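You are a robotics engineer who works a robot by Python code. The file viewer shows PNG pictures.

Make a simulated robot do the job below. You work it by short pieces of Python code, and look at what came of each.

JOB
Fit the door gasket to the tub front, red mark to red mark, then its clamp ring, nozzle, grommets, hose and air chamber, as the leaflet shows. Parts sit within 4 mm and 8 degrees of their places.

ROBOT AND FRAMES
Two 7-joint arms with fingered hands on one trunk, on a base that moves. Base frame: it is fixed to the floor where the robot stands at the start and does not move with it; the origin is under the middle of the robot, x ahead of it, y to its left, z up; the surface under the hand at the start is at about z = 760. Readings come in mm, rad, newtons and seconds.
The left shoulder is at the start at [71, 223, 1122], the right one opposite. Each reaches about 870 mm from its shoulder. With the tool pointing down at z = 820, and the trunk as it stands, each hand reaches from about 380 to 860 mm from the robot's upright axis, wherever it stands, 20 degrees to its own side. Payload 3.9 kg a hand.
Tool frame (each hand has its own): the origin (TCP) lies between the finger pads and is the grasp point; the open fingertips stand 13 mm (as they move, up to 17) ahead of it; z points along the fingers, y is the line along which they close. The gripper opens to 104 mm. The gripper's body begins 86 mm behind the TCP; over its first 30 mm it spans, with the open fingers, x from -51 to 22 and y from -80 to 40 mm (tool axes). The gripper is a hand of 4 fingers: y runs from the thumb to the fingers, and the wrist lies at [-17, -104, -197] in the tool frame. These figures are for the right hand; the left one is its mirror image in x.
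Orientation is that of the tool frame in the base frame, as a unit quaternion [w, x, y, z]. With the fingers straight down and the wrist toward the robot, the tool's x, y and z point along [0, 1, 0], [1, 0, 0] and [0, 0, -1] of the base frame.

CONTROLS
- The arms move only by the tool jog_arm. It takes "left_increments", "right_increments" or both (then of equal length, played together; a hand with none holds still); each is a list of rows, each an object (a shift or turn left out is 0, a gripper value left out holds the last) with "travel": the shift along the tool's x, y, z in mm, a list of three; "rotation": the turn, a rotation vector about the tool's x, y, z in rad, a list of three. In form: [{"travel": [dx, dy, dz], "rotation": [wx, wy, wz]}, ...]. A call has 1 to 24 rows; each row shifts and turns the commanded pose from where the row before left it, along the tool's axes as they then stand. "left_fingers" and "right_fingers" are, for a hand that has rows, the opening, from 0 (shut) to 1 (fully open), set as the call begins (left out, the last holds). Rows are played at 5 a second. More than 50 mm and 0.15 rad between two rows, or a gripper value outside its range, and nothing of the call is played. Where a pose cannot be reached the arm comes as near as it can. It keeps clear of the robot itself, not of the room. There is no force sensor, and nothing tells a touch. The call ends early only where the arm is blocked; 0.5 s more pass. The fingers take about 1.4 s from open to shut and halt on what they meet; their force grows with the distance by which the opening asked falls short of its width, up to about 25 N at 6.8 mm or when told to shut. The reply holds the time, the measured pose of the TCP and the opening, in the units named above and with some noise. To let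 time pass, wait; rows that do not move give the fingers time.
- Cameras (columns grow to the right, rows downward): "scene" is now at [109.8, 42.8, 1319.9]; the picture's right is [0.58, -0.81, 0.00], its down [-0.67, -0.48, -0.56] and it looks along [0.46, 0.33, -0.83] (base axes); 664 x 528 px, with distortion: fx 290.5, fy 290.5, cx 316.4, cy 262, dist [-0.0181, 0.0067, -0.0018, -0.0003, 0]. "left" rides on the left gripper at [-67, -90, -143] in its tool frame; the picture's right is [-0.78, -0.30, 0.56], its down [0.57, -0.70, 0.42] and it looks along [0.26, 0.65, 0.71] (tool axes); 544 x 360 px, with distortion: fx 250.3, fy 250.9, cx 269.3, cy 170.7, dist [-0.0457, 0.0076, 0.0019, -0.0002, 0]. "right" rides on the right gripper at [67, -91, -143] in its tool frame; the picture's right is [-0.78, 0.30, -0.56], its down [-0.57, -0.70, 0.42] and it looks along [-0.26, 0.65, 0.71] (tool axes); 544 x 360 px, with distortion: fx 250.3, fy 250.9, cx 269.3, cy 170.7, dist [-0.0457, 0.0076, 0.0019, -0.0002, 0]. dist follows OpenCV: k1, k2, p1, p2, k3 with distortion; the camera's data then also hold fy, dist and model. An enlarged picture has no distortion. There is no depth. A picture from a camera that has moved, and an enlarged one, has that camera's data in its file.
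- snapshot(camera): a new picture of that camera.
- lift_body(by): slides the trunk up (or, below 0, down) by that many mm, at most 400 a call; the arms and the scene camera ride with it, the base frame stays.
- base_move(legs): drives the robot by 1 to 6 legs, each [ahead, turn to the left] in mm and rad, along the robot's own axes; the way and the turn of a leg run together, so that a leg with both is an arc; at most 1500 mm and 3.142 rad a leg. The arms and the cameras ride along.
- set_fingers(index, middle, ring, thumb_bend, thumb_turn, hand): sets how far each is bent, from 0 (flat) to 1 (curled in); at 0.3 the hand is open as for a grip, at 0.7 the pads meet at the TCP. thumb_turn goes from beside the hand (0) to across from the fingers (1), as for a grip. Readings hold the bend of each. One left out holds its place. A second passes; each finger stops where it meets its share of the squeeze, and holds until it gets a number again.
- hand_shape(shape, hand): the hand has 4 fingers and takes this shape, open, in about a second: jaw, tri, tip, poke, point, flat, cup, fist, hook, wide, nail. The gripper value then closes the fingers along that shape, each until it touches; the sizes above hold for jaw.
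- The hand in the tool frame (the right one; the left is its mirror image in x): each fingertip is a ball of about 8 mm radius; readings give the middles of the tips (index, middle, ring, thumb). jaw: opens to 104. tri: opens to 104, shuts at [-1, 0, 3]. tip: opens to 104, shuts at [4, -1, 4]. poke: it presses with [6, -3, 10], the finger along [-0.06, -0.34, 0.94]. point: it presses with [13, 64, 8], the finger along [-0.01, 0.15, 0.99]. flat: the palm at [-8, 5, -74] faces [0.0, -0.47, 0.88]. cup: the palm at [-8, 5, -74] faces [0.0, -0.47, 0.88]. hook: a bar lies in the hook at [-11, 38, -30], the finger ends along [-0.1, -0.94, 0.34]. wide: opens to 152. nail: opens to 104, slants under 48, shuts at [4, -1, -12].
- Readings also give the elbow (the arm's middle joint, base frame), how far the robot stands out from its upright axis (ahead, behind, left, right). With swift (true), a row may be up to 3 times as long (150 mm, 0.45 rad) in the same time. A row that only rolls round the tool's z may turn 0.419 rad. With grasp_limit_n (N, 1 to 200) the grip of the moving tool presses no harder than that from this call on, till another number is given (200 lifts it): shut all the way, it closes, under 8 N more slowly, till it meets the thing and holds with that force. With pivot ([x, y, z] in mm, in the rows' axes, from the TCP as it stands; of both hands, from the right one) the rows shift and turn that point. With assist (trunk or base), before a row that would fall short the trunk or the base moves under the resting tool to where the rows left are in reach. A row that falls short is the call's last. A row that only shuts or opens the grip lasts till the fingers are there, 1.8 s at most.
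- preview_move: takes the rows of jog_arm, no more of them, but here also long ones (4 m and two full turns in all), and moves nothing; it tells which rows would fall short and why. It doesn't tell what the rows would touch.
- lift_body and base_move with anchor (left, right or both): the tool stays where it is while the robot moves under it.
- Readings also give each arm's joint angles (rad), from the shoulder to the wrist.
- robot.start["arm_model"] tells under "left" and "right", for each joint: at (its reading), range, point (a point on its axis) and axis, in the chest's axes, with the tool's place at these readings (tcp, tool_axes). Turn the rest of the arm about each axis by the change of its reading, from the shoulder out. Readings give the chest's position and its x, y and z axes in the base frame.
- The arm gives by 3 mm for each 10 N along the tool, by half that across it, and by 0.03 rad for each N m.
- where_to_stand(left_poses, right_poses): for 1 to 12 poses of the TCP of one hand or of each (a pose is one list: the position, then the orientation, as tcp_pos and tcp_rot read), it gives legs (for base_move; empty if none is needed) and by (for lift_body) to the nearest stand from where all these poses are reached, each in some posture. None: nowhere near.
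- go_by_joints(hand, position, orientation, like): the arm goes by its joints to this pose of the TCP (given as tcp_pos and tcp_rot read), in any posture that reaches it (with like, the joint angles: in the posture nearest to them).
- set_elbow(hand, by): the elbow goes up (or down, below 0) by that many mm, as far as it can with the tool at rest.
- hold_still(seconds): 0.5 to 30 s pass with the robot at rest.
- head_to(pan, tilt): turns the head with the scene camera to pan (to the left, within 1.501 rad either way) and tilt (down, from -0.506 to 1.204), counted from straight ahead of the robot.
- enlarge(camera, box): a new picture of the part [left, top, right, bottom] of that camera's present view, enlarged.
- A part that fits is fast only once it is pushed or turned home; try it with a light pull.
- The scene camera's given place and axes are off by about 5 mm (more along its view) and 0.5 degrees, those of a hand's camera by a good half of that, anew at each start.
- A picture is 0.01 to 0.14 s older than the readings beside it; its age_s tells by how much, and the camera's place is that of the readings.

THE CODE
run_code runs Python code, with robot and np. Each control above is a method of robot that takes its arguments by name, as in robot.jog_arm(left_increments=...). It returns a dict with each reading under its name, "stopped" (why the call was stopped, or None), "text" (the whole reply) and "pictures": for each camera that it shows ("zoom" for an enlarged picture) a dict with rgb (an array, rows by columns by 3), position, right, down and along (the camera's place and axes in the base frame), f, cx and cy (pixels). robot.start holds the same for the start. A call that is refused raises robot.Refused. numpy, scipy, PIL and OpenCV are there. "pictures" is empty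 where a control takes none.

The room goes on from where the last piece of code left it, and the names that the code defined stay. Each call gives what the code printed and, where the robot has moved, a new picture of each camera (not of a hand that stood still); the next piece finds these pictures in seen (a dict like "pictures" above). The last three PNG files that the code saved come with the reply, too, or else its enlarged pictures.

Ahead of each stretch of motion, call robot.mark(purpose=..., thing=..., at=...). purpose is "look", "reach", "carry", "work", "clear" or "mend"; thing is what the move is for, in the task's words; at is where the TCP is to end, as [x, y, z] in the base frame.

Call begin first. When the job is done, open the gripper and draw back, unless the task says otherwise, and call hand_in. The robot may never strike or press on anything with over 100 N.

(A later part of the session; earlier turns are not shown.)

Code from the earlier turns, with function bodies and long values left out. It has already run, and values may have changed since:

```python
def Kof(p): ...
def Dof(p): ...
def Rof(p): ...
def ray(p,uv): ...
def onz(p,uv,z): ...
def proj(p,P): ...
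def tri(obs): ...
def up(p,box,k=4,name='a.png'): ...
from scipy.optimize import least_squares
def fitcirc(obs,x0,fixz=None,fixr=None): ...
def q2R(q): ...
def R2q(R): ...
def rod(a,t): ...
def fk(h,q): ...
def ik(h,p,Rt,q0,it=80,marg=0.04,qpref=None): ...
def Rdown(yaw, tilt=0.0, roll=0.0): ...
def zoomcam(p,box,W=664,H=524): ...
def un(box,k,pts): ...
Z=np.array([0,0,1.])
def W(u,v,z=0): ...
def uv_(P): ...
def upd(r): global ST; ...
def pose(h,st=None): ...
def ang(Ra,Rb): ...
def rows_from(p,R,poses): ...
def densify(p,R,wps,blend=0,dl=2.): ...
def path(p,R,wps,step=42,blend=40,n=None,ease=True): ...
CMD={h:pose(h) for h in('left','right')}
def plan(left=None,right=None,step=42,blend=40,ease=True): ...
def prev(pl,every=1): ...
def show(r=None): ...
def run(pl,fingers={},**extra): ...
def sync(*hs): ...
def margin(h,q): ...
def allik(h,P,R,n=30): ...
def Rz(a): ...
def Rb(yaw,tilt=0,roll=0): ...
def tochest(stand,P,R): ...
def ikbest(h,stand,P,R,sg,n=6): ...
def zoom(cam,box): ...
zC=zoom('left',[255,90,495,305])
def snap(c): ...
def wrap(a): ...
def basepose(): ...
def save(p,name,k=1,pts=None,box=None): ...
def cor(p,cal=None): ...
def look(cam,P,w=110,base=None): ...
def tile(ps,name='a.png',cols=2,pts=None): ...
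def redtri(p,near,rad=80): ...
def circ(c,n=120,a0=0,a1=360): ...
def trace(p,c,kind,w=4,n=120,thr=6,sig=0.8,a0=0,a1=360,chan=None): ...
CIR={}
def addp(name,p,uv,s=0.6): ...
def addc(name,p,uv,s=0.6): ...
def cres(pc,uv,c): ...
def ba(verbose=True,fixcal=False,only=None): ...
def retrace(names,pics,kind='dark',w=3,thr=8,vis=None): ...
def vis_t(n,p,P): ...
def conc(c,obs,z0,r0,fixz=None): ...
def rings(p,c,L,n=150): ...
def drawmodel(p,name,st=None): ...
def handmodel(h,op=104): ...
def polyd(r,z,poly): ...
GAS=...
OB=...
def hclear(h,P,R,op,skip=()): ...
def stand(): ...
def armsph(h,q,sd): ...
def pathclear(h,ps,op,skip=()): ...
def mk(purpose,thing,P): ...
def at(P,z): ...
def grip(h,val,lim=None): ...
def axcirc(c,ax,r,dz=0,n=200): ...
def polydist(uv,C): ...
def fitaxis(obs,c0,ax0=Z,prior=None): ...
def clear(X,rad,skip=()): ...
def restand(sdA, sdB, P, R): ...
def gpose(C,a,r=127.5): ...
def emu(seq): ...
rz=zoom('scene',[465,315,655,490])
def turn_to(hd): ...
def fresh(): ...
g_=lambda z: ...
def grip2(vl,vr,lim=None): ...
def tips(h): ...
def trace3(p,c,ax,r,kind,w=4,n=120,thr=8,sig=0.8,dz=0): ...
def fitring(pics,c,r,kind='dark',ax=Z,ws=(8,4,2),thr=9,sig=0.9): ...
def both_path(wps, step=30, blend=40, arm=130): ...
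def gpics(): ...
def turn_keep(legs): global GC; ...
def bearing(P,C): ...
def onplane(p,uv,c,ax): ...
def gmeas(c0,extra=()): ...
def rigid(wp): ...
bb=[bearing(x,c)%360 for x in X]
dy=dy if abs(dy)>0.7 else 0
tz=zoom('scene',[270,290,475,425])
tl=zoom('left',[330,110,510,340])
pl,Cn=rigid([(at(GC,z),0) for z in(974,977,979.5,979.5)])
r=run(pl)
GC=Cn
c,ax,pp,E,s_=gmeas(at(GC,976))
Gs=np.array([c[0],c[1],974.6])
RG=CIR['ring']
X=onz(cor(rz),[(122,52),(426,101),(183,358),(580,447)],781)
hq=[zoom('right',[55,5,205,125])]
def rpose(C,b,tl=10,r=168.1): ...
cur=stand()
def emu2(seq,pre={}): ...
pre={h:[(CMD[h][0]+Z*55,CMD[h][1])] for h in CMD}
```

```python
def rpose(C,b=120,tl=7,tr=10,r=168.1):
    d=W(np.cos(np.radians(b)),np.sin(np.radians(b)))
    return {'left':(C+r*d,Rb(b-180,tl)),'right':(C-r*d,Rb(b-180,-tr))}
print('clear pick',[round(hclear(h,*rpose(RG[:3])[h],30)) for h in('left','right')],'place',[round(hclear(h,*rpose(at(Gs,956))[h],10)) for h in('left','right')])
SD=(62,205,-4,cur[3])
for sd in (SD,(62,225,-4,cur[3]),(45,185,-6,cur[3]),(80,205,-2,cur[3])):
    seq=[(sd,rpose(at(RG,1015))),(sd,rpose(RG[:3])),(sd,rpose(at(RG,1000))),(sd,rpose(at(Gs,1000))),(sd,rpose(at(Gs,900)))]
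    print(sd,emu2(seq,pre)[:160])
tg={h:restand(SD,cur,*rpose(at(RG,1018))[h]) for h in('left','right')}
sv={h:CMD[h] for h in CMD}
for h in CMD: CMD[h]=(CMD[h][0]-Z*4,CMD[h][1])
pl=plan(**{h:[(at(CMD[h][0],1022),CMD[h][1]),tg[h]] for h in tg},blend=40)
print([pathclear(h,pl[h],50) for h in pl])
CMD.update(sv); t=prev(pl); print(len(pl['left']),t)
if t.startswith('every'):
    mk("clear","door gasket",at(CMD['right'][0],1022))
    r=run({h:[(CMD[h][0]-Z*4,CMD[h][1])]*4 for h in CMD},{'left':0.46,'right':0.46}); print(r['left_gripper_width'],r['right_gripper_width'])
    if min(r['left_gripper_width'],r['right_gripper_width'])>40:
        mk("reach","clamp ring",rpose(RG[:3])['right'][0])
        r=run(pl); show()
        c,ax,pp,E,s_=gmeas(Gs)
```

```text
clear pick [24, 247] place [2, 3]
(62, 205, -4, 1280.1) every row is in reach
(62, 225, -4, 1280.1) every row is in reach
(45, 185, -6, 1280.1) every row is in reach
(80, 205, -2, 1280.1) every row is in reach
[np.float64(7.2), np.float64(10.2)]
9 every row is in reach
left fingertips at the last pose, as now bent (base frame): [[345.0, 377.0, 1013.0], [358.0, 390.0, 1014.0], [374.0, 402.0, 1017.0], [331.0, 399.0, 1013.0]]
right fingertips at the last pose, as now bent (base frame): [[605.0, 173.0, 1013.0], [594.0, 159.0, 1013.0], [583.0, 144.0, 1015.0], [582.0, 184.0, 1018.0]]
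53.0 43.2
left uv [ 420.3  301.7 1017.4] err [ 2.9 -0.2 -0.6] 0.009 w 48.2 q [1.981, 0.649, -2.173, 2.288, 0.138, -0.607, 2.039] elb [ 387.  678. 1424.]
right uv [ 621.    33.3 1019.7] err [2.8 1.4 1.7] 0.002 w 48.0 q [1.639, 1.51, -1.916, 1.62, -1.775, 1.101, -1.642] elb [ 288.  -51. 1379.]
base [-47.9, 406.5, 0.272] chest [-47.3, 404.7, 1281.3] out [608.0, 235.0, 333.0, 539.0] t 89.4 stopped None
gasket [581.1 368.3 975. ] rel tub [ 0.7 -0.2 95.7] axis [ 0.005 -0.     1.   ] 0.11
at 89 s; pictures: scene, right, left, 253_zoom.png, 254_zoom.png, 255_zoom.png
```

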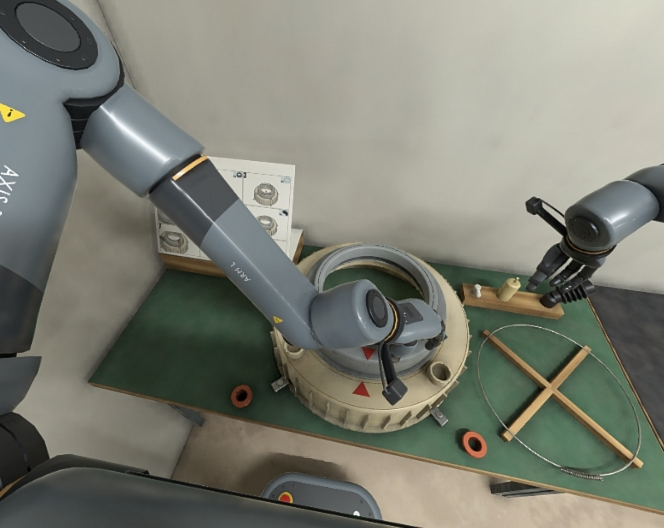

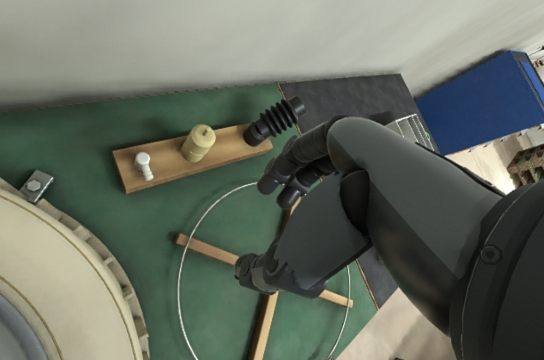

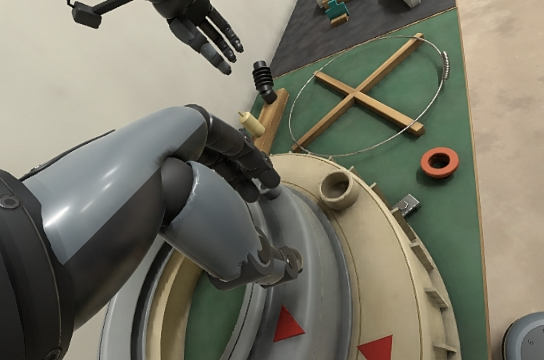

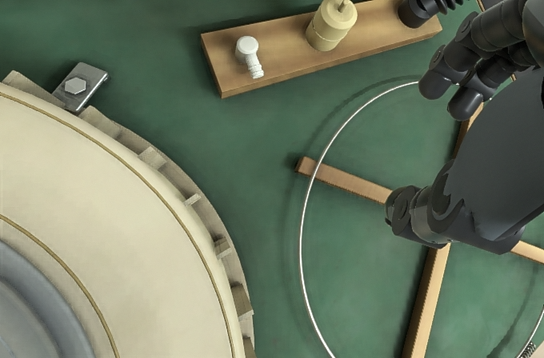

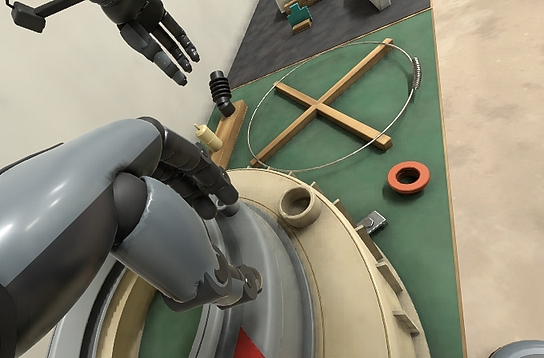

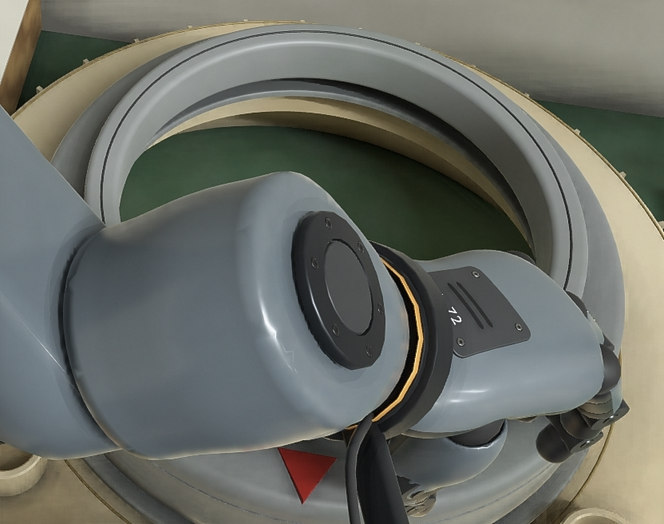

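```python
hq+= [zoom('right',[105,125,195,200]),zoom('right',[165,110,255,175]),zoom('right',[230,85,320,155]),zoom('left',[215,50,305,140])]
rr1=zoom('right',[165,165,365,360]); rl1=zoom('left',[280,25,460,165]); gr1=zoom('left',[395,130,485,190])
tile(hq[1:],'a.png')
sd=stand(); d=np.array(SD[:2])-np.array(sd[:2]); a_=np.degrees(np.arctan2(d[1],d[0]))
legs=[[0,float(np.radians(a_-sd[2]))],[float(np.linalg.norm(d))+4,0],[0,float(np.radians(SD[2]-a_))]]; print(legs)
mk("reach","clamp ring",rpose(at(RG,1018))['right'][0])
r=turn_keep(legs); show(); print(stand())
```

```text
[[0, -1.530753659592924], [206.59058464758706, 0], [0, 1.4158332922724137]]
left uv [ 439.9   72.8 1017.4] err [ 0.3  2.8 -0.6] 0.007 w 48.2 q [1.977, 0.648, -2.169, 2.29, 0.14, -0.609, 2.033] elb [ 430.  450. 1424.]
right uv [ 620.5 -207.5 1019. ] err [-2.4  4.   1. ] 0.004 w 48.0 q [1.635, 1.515, -1.913, 1.623, -1.778, 1.098, -1.644] elb [ 283. -271. 1379.]
base [27.1, 209.2, 0.209] chest [24.9, 211.6, 1282.3] out [608.0, 244.0, 333.0, 540.0] t 98.3 stopped None
(np.float64(73.46518932441643), np.float64(197.74204398035246), np.float64(-1.025182081765795), 1282.3)
at 98 s; pictures: scene, right, left, a.png
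```

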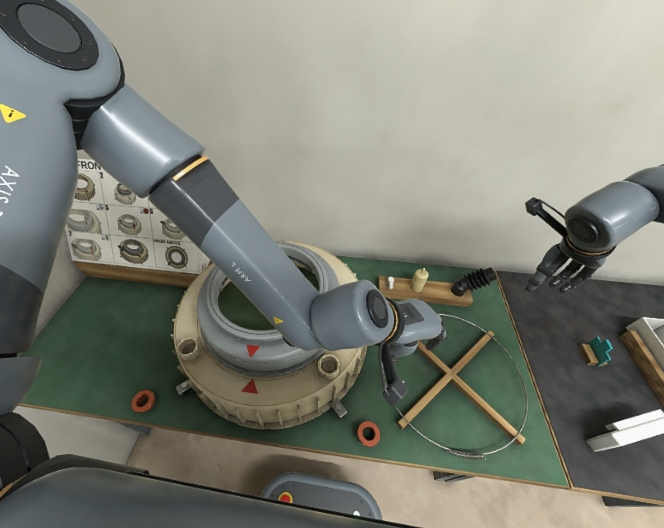

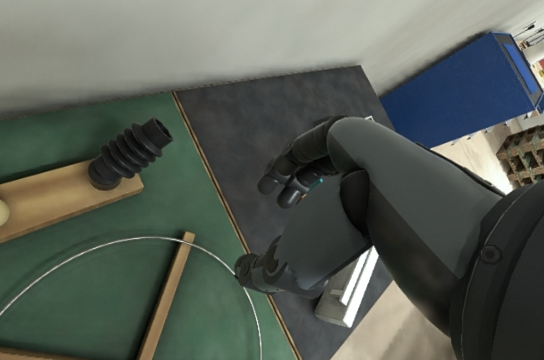

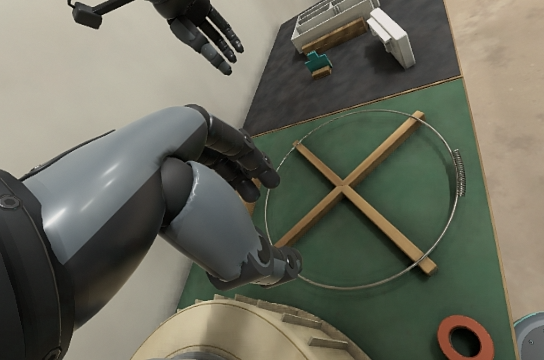

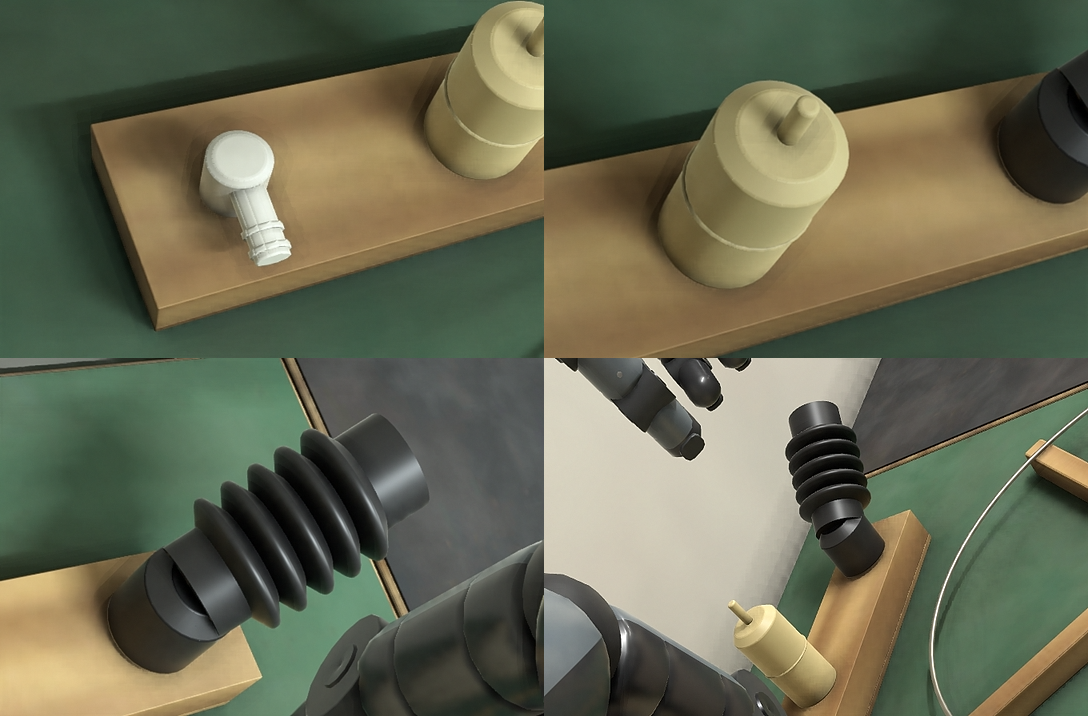

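```python
sync()
rr2=zoom('right',[0,220,280,360]); rl2=zoom('left',[255,100,475,300]); rs2=zoom('scene',[380,305,540,465]); hq+=[zoom('right',[80,110,185,200]),zoom('scene',[370,255,505,320]),zoom('scene',[440,258,505,305]),zoom('scene',[372,262,442,305])]; gr2=zoom('left',[420,300,510,360]); gs2=zoom('scene',[335,405,405,460]); gs3=zoom('scene',[110,375,180,430])
cR,axR,e,E=fitring([rr2,rl2,rs2,rr1,rl1],RG,168.1,'bright',ws=(5,3,2),thr=10); print(uv_(cR),uv_(cR)-uv_(RG[:3]),uv_(axR),e)
dr=retrace(['ring'],[rr2,rl2,rs2,rr1,rl1],kind='bright',w=4,thr=12)
s=ba(verbose=False); T=CIR['ts1']; RG=CIR['ring']
tile([rr2,rl2,hq[5],hq[7]],'a.png',2,E[:2]+[None,None])
```

```text
[504.523 -87.798 781.239] [ 0.117 -0.798 -1.365] [-0.002  0.007  1.   ] 0.55
scene [ 2.209 -1.828 -3.639] [-0.011 -0.086 -0.17 ]
left [0.047 5.28  2.482] [ 0.034 -0.21  -0.138]
right [-0.046 -1.24  -1.05 ] [-0.175 -0.185 -0.171]
boltL [393.2 552.9 780.9]
boltR [394.  183.3 780.1]
cross [503.2 -86.1 779.9]
mL [370.1 386.7 878.6]
mR [370.1 350.3 878.6]
mtip [399.2 368.4 878.6]
g1i [623.6 408.5 782.8] 13.6
g2i [494.8 388.2 782.9] 13.8
gbot [494.8 823.7 757.5] 174.5
glip [494.8 823.7 853. ] 126.8
pLi [440.  522.6 900.7] 17.9
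pRi [440.1 214.5 901.5] 17.9
ring [504.3 -87.1 780.2] 168.6
ts1 [580.2 368.6 877.7] 182.3
ts2 [580.4 368.7 877.7] 232.5
at 98 s; pictures: a.png
```

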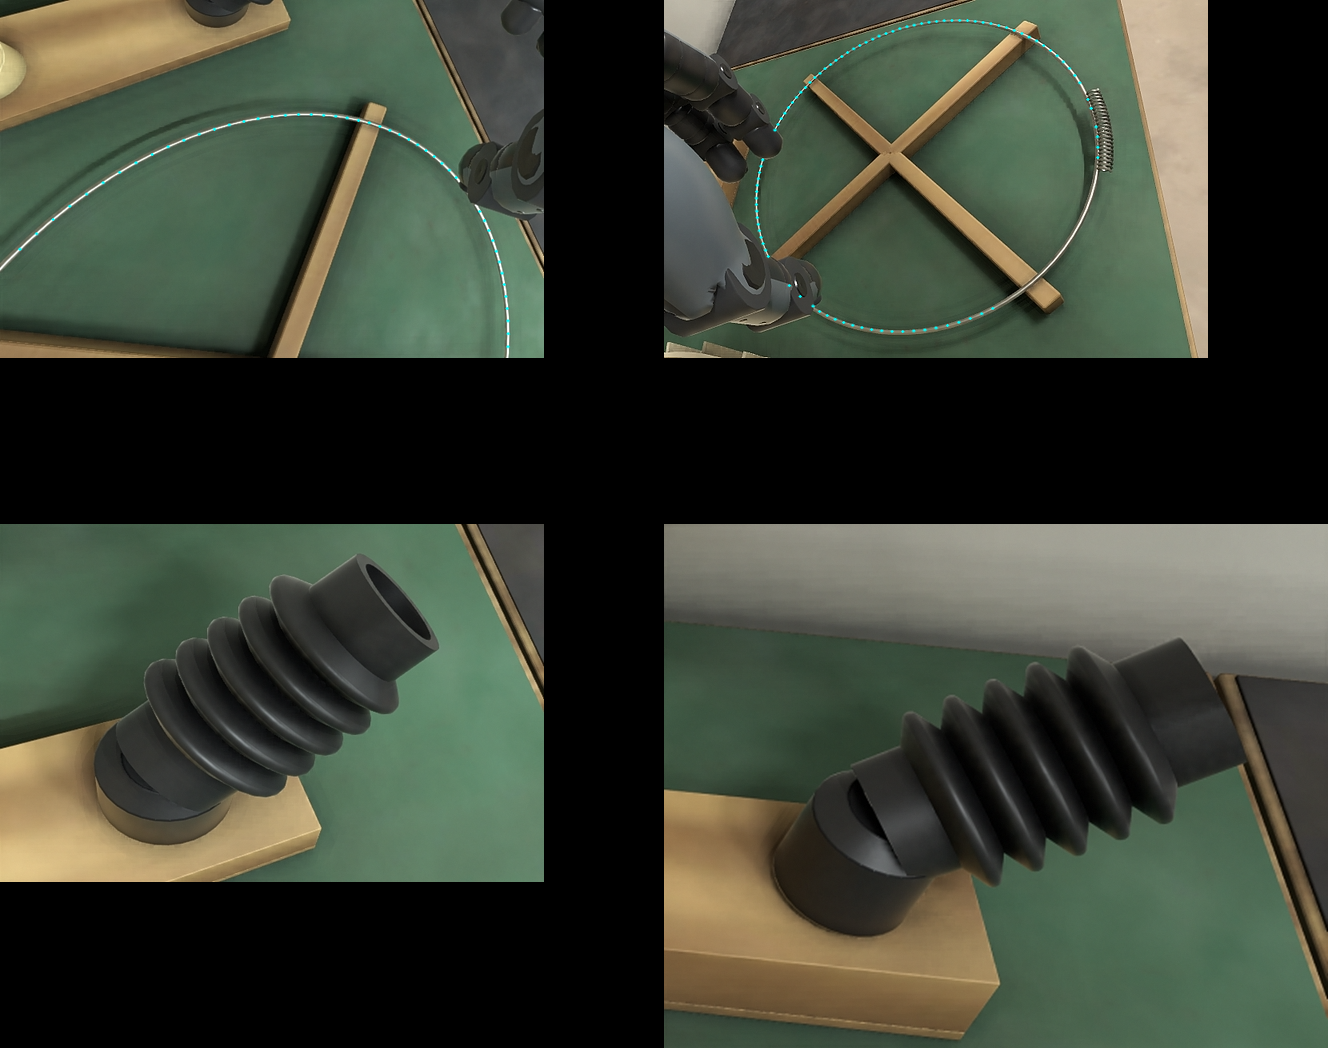

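```python
Gs=np.array([T[0],T[1],T[2]+95.4])+W(0.6,-0.4); OB['gasket']=(Gs[:2].copy(),[(r_,z+T[2]+0.7) for r_,z in GAS])
RC=at(RG,781.0)
pl=plan(**{h:[rpose(at(RG,900)+W(-3,-6),r=168.4)[h],rpose(at(RG,792),r=168.4)[h]] for h in('left','right')},blend=50)
for h in pl: pl[h].append(rpose(RC,r=168.4)[h])
t=prev(pl); print(len(pl['left']),t,[pathclear(h,pl[h],34) for h in pl])
if t.startswith('every'):
    mk("reach","clamp ring",pl['right'][-1][0])
    r=run(pl,{'left':0.3,'right':0.3}); show(); print(r['left_fingertips'],r['right_fingertips'])
    q1=look('left',CMD['left'][0],150); q2=look('right',CMD['right'][0],150)
    tile([q1,q2],'a.png',2,[proj(cor(q),circ([RG[0],RG[1],781,168.4],400)) for q in(q1,q2)])
    for h in('left','right'):
        X=tips(h); print(h,'r',np.hypot(*(X[:,:2]-RG[:2]).T).round(1),'z',X[:,2].round(1))
```

```text
8 every row is in reach
left fingertips at the last pose, as now bent (base frame): [[411.0, 121.0, 781.0], [426.0, 135.0, 781.0], [441.0, 150.0, 784.0], [374.0, 175.0, 774.0]]
right fingertips at the last pose, as now bent (base frame): [[656.0, -110.0, 771.0], [640.0, -124.0, 772.0], [625.0, -139.0, 775.0], [605.0, -70.0, 783.0]] [np.float64(22.7), np.float64(217.3)]
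left uv [420.7  59.2 781.5] err [0.5 0.5 0.5] 0.006 w 30.5 q [1.319, 0.3, -2.257, 1.679, -0.311, -0.641, 2.093] elb [ 439.  416. 1203.]
right uv [ 589.7 -234.6  779.5] err [ 1.6 -1.3 -1.5] 0.003 w 29.9 q [1.203, 1.147, -2.002, 1.274, -1.958, 0.698, -1.335] elb [ 348. -237. 1270.]
base [27.0, 209.2, 0.209] chest [27.3, 211.8, 1280.9] out [573.0, 244.0, 295.0, 511.0] t 100.4 stopped None
[[-9.1, 23.3, 3.6], [11.1, 24.1, 3.8], [32.2, 24.2, 0.8], [-0.3, -24.4, 4.1]] [[8.6, 22.6, 3.6], [-11.1, 23.2, 4.4], [-32.4, 24.5, -0.2], [-0.1, -24.0, 3.2]]
left r [145.1 144.6 148.2 192.2] z [780.8 780.8 783.9 774.4]
right r [192.3 192.9 197.3 146.3] z [772.1 771.2 775.5 780.5]
at 100 s; pictures: scene, right, left, a.png
```

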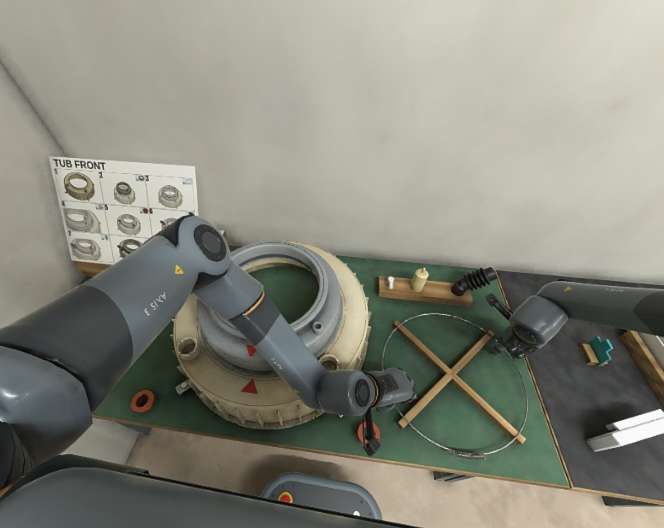

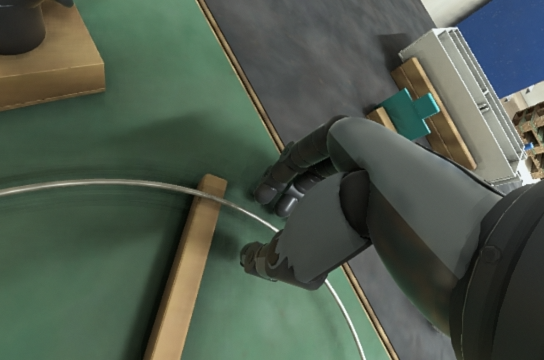

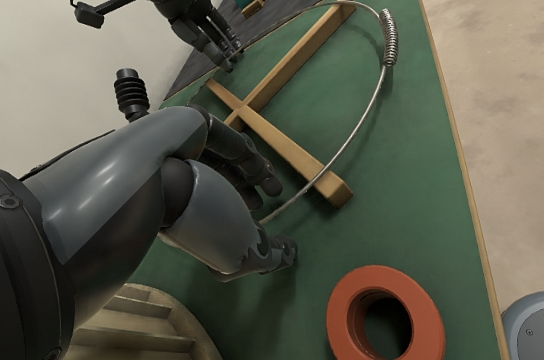

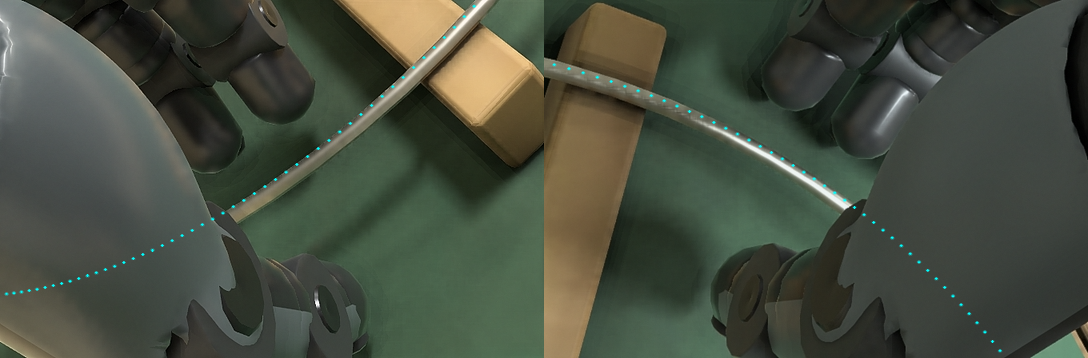

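```python
mk("reach","clamp ring",CMD['right'][0])
r=run({'left':[(CMD['left'][0]-Z*1.5,CMD['left'][1])]*5,'right':[CMD['right']]*5},{'left':0,'right':0},grasp_limit_n=18)
show(); print(r['left_fingertips'],r['right_fingertips'])
q1=look('left',CMD['left'][0],150); q2=look('right',CMD['right'][0],150)
tile([q1,q2],'a.png',2,[proj(cor(q),circ([RG[0],RG[1],781,168.4],400)) for q in(q1,q2)])
```

```text
left uv [421.2  58.7 779.4] err [ 1.1  0.1 -0.1] 0.006 w 0.1 q [1.314, 0.298, -2.257, 1.674, -0.311, -0.639, 2.093] elb [ 441.  418. 1200.]
right uv [ 591.8 -235.   779.9] err [ 3.7 -1.3 -1.1] 0.003 w 0.1 q [1.201, 1.145, -2.0, 1.267, -1.957, 0.696, -1.339] elb [ 349. -240. 1270.]
base [27.0, 209.2, 0.209] chest [26.9, 211.7, 1280.9] out [574.0, 244.0, 295.0, 511.0] t 102.5 stopped None
[[-6.7, 5.4, 3.4], [11.3, 4.1, 2.7], [30.3, 4.4, -0.8], [0.6, -3.8, 0.5]] [[7.5, 1.1, 4.0], [-11.2, 4.2, 2.1], [-28.3, 0.0, -0.1], [0.5, -4.8, 0.6]]
at 103 s; pictures: scene, right, left, a.png
```

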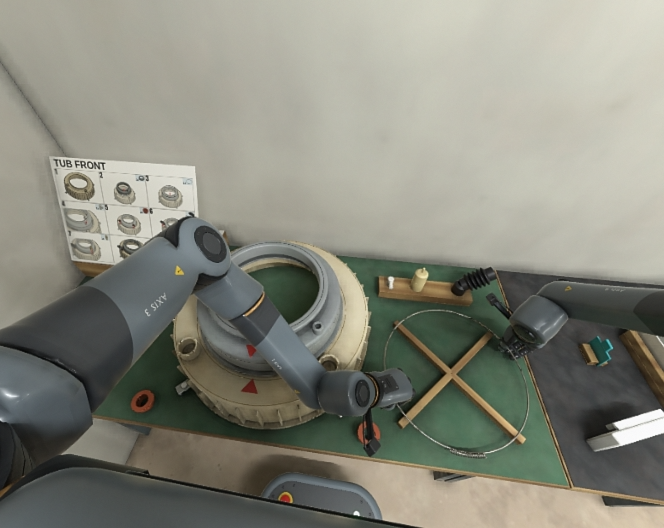

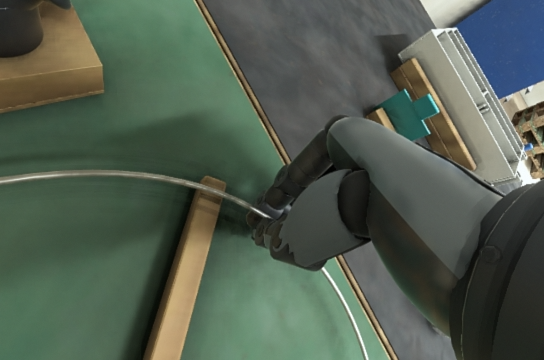

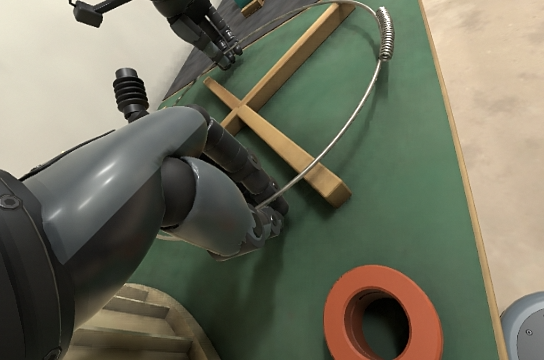

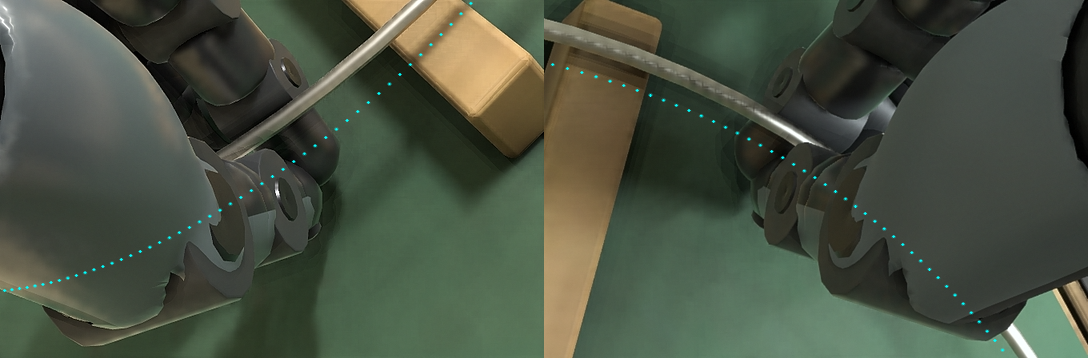

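```python
def rpics(c0):
    s_=snap('scene'); uv=proj(cor(s_),circ([*c0[:3],180],24)); bx=[max(0,uv[:,0].min()),uv[:,1].min(),uv[:,0].max(),uv[:,1].max()]
    return [zoom('scene',bx),zoom('left',[150,0,420,230]),zoom('right',[0,130,400,360])]
def trace3s(*a,**k): return trace3(*a,**k)
def rmeas(c0,ax0=Z,ws=(12,6,3)):
    pp=rpics(c0); c,ax,e,E=fitring(pp[:1],c0,168.4,'bright',ax0,ws=ws,thr=10,sig=1.1)
    c2,ax2,e2,E=fitring(pp,c,168.4,'bright',ax,ws=(8,4,3),thr=8,sig=1.4)
    print('scene only',uv_(c).round(1),uv_(ax),e,'| all',uv_(c2).round(1),uv_(ax2),e2,[len(x) for x in E]); return c2,ax2,pp,E
cR,axR,pp,E=rmeas(at(RG,791))
for h in('left','right'):
    P,R=pose(h); X=axcirc(cR,axR,168.4,0,2000); Y=(X-P)@R; Y=Y[np.linalg.norm(Y,axis=1)<60]; print(h,[Y[np.argmin(np.abs(Y[:,0]-x))].round(1) for x in(-30,0,30)])
tile(pp,'a.png',2,E)
```

```text
scene only [504.8 -88.7 791.5] [-0.047 -0.033  0.998] 0.11 | all [505.1 -88.8 791.1] [-0.048 -0.035  0.998] 0.23 [109, 55, 25]
left [array([-29.8,   5. , -10.6]), array([  0.2,   2.8, -12.5]), array([ 30.1,   6. , -13.8])]
right [array([-30. ,  -5.4,  -7.8]), array([-0. , -3.4, -9.9]), array([ 29.9,  -6.6, -11.2])]
at 103 s; pictures: a.png
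```

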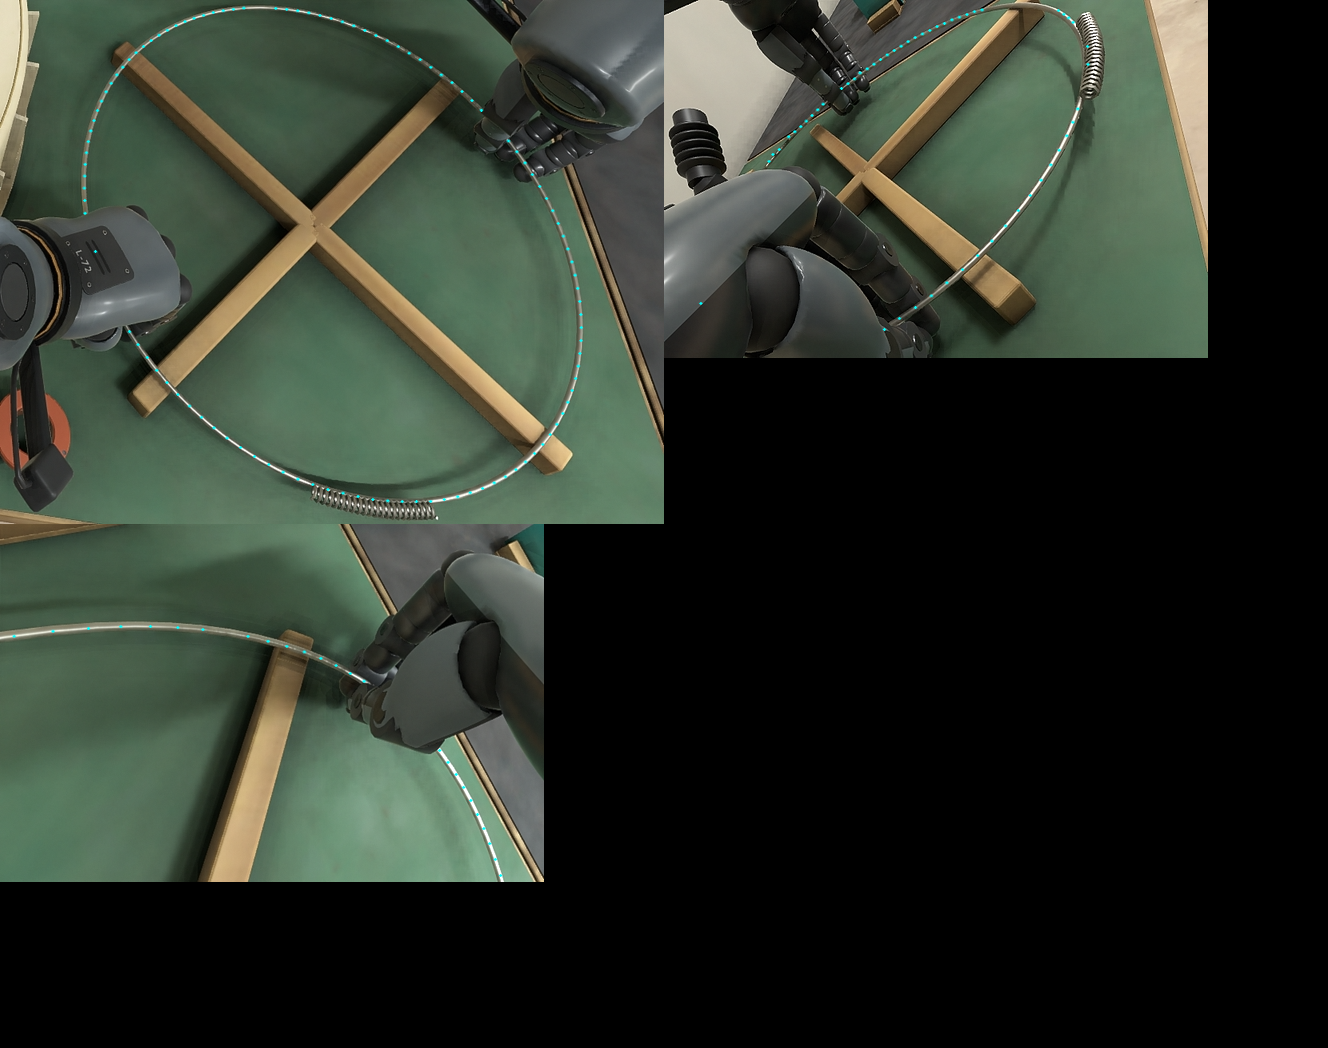

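```python
GC=cR.copy(); mk("carry","clamp ring",rpose(at(Gs,945))['right'][0])
pl,Cn=rigid([(GC+Z*dz,0) for dz in(4,11,19,25)])
r=run(pl); GC=Cn; show(); print(r['left_fingertips'],r['right_fingertips'])
cR,axR,pp,E=rmeas(GC,axR)
tile(pp,'a.png',2,E)
```

```text
left uv [418.9  58.  804.5] err [-1.  -1.1  0. ] 0.006 w 0.1 q [1.382, 0.319, -2.253, 1.756, -0.265, -0.663, 2.084] elb [ 449.  421. 1225.]
right uv [ 592.2 -233.3  805.1] err [ 3.7  0.5 -0.9] 0.003 w 0.1 q [1.246, 1.197, -1.997, 1.337, -1.955, 0.735, -1.347] elb [ 339. -247. 1287.]
base [27.0, 209.2, 0.209] chest [26.2, 211.9, 1282.4] out [575.0, 244.0, 295.0, 517.0] t 103.8 stopped None
[[-6.7, 5.4, 3.4], [11.3, 4.1, 2.7], [29.8, 3.3, -1.3], [0.6, -3.8, 0.5]] [[7.2, -0.3, 3.2], [-11.2, 1.9, 2.1], [-29.0, -0.9, 0.0], [-1.3, -5.0, 1.7]]
scene only [502.4 -87.7 817.7] [-0.113 -0.072  0.991] 0.1 | all [503.2 -88.2 816. ] [-0.115 -0.069  0.991] 0.25 [101, 70, 24]
at 104 s; pictures: scene, right, left, a.png
```

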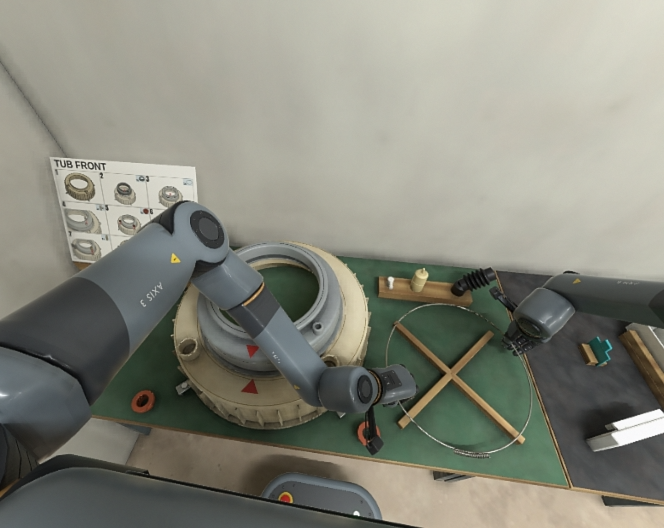

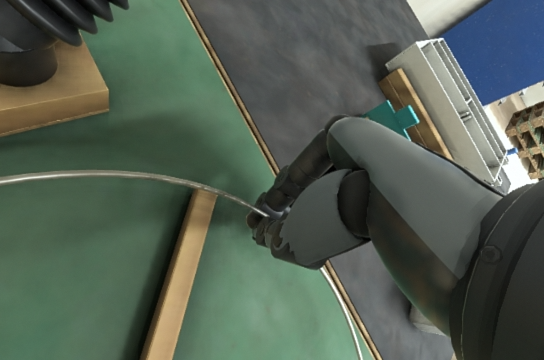

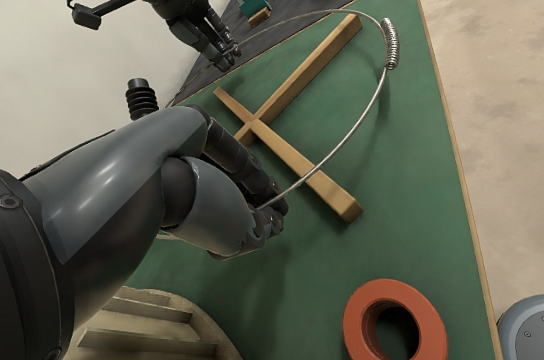

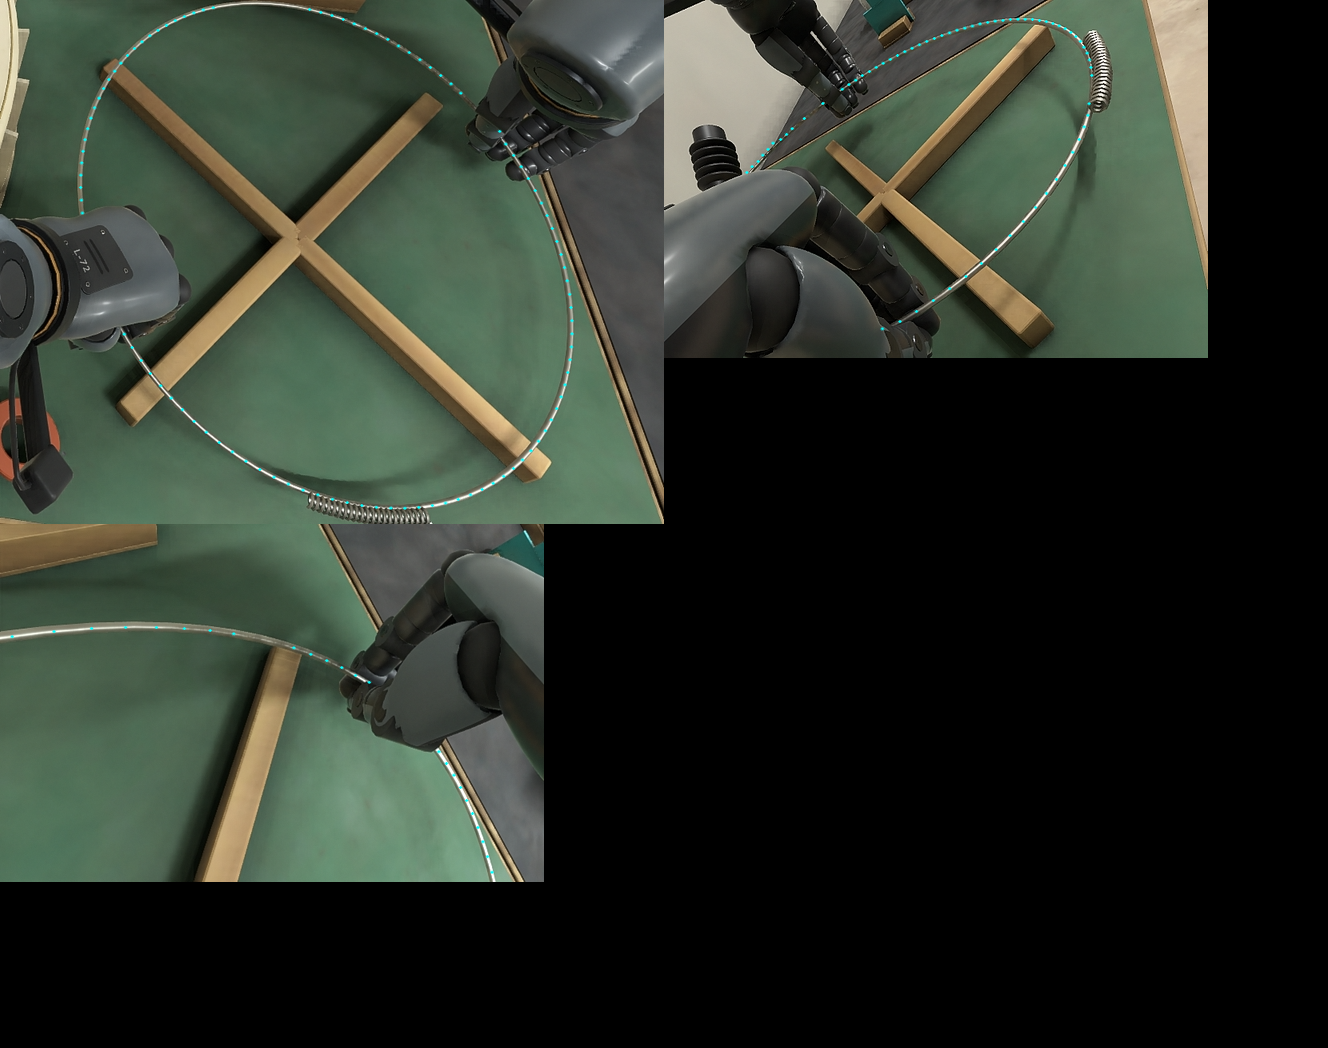

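```python
cR2,axR2,pp,E=rmeas(cR,axR,ws=(4,3))
GC=cR2.copy(); wv=np.cross(axR2,Z); wv*=np.arcsin(np.linalg.norm(wv))/np.linalg.norm(wv); print(np.degrees(np.linalg.norm(wv)))
pl,Cn=both_path([(at(GC,900)+W(-3,-8),0,wv*0.7),(at(GC,1018)+W(5,15),0,wv),(at(Gs,1018),0,wv),(at(Gs,1000),0,wv)],step=32,blend=60)
t=prev(pl); print(len(pl['left']),t,[pathclear(h,pl[h],2) for h in pl])
Ps=densify(GC,np.eye(3),[(at(GC,900)+W(-3,-8),np.eye(3)),(at(GC,1018)+W(5,15),np.eye(3)),(at(Gs,1018),np.eye(3)),(at(Gs,1000),np.eye(3))],60)[0][::8]
print('ring clr',min(min(clear(circ([*P,168.4],40),2).values()) for P in Ps))
if t.startswith('every') and np.linalg.norm(axR2-axR)<0.03:
    mk("carry","clamp ring",pl['right'][-1][0])
    r=run(pl); GC=Cn; show(); print(r['left_fingertips'],r['right_fingertips'])
    cR,axR,pp,E=rmeas(GC); print('rel gasket',uv_(cR)-uv_(Gs))
    tile(pp,'a.png',2,E)
```

```text
scene only [502.4 -87.6 817.7] [-0.112 -0.071  0.991] 0.1 | all [503.2 -88.2 816. ] [-0.115 -0.068  0.991] 0.26 [101, 71, 24]
7.705412532883316
22 every row is in reach
left fingertips at the last pose, as now bent (base frame): [[367.0, 604.0, 986.0], [379.0, 616.0, 984.0], [392.0, 631.0, 985.0], [367.0, 615.0, 986.0]]
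right fingertips at the last pose, as now bent (base frame): [[604.0, 371.0, 986.0], [592.0, 358.0, 988.0], [578.0, 348.0, 994.0], [595.0, 369.0, 990.0]] [np.float64(17.7), np.float64(22.5)]
ring clr 36.65276960652071
left uv [497.5 514.5 987. ] err [ 1.   0.3 -1.2] 0.006 w 0.1 q [1.452, 1.88, -2.203, 1.927, -0.286, 0.667, 1.401] elb [ 193.  697. 1362.]
right uv [665.1 220.8 988.5] err [ 0.5 -1.9 -1.7] 0.001 w 0.1 q [1.663, 0.237, -1.726, 0.836, -1.607, 1.564, -1.232] elb [ 446.   27. 1311.]
base [27.1, 209.2, 0.209] chest [25.9, 211.8, 1282.4] out [663.0, 244.0, 567.0, 289.0] t 108.9 stopped None
[[-6.7, 5.4, 3.4], [11.0, 4.9, 3.4], [29.8, 3.3, -1.3], [0.4, -0.9, -0.1]] [[7.2, -0.3, 3.2], [-11.2, 1.9, 2.1], [-29.4, -1.1, -2.4], [-1.0, -3.1, 0.7]]
scene only [579.2 365.4 988.6] [-0.167 -0.09   0.982] 0.3 | all [578.9 365.4 990.8] [-0.189 -0.111  0.976] 0.42 [54, 35, 7]
rel gasket [-1.912 -2.836 17.693]
at 109 s; pictures: scene, right, left, a.png
```

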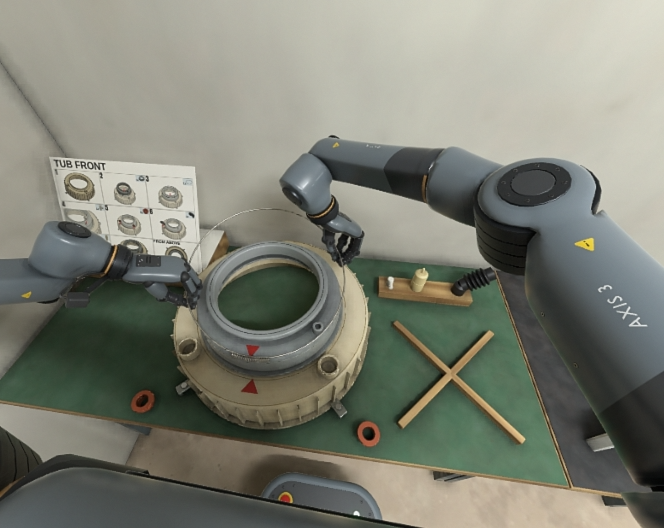

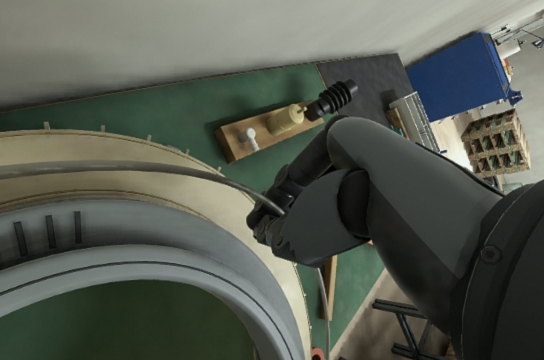

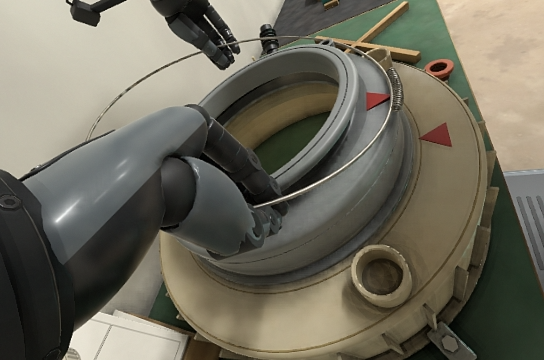

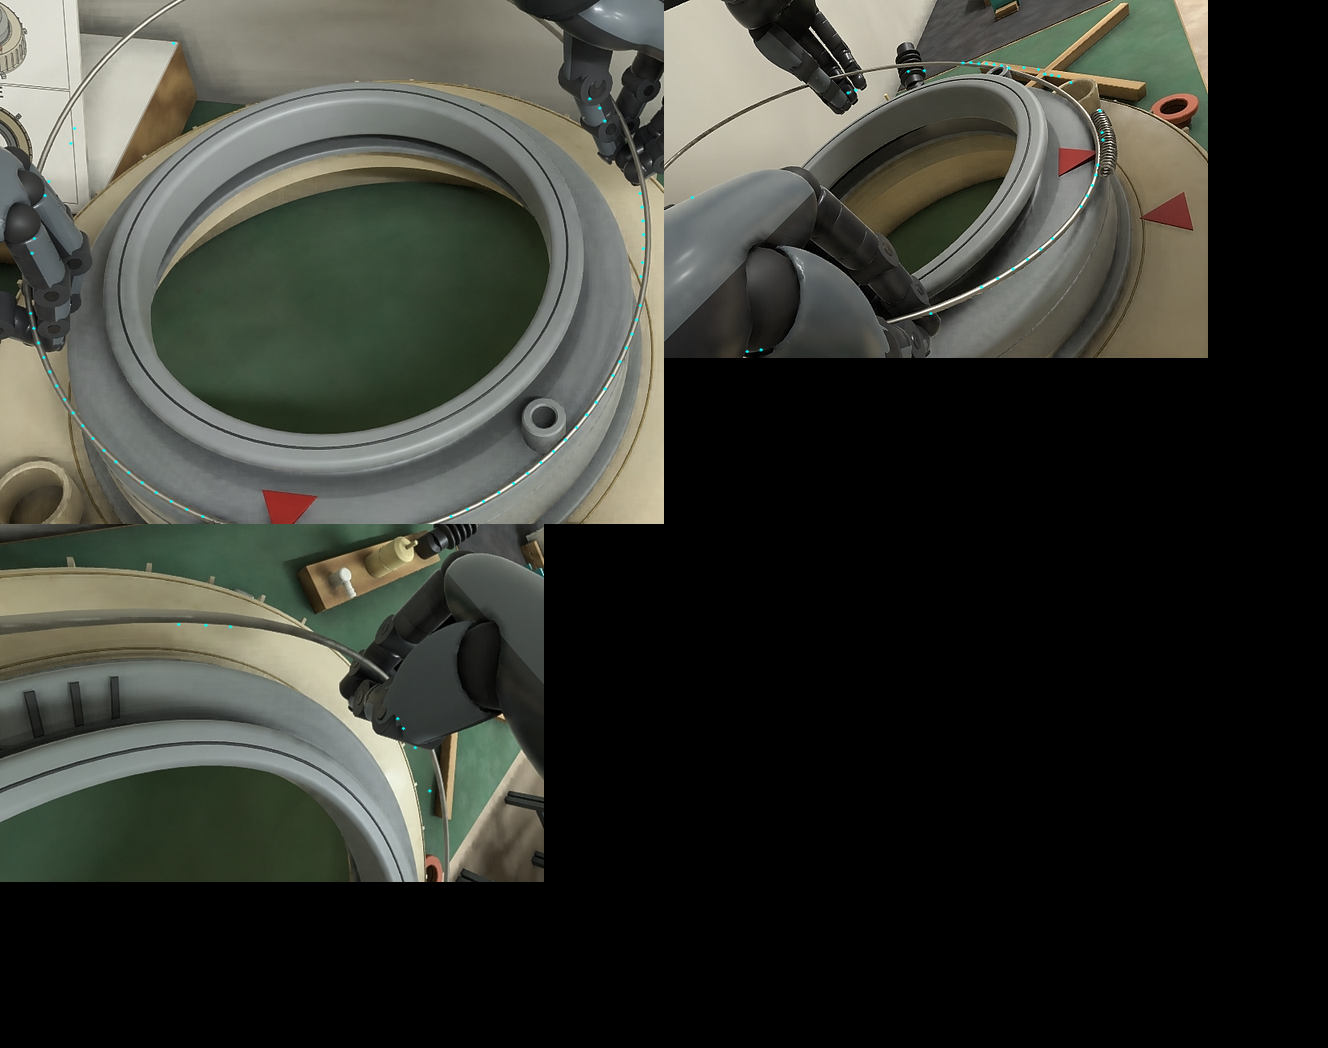

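```python
def fitring_pts(obs,c,ax,r=168.4):
    def res(x):
        a_=ax+np.array([x[3],x[4],0])/r; a_/=np.linalg.norm(a_)
        return np.concatenate([polydist(uv,proj(cor(p),axcirc(x[:3],a_,r,0,360)))*400/p['f'] for p,uv in obs])
    s=least_squares(res,np.r_[c,0,0]); a_=ax+np.array([s.x[3],s.x[4],0])/r; return s.x[:3],a_/np.linalg.norm(a_),np.abs(s.fun).mean()
o=[(pp[0],[(172,0),(110,45),(70,100),(45,155),(50,370),(110,455),(200,517),(450,517),(560,443),(620,355),(648,240),(635,150),(540,15)]),(pp[1],np.array([(667,165),(760,103),(850,71),(940,62),(1050,80),(1090,205),(1020,265),(900,318)])-[664,0])]
cR,axR,e=fitring_pts(o,cR,axR); print(uv_(cR)-uv_(Gs),uv_(axR),e)
big=zoom('scene',[175,200,360,385]); ml=zoom('left',[300,25,450,135]); ms=zoom('scene',[220,305,345,385])
cR,axR,e,E=fitring([big,pp[0],pp[1],ml],cR,168.4,'bright',axR,ws=(4,3),thr=8,sig=1.2); print(uv_(cR)-uv_(Gs),uv_(axR),e,np.degrees(np.arccos(axR[2])))
def ringrz(cR,axR,bs=range(0,360,20)):
    X=axcirc(cR,axR,168.4,0,720); B=np.array([bearing(x,Gs)%360 for x in X]); out=[]
    for b in bs:
        x=X[np.argmin(np.abs((B-b+180)%360-180))]; out.append((b,round(float(np.hypot(*(x-Gs)[:2])),1),round(float(x[2]-T[2]),1)))
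    return out
print(ringrz(cR,axR))
tile([big,ms,ml],'a.png',2,[E[0],None,E[3]])
```

```text
[-6.918 -3.77  30.422] [-0.312 -0.134  0.941] 1.3217897692342457
[-4.694 -4.301 30.901] [-0.321 -0.133  0.938] 0.17 20.31167465439133
[(0, 154.4, 181.3), (20, 152.0, 184.7), (40, 152.4, 182.3), (60, 155.4, 174.1), (80, 159.9, 160.2), (100, 164.2, 141.8), (120, 166.8, 120.6), (140, 167.0, 100.1), (160, 165.6, 83.1), (180, 164.2, 72.5), (200, 163.8, 67.9), (220, 165.2, 70.3), (240, 167.8, 79.4), (260, 170.4, 94.5), (280, 171.3, 114.7), (300, 169.4, 136.5), (320, 164.7, 156.5), (340, 159.0, 172.1)]
at 109 s; pictures: a.png
```

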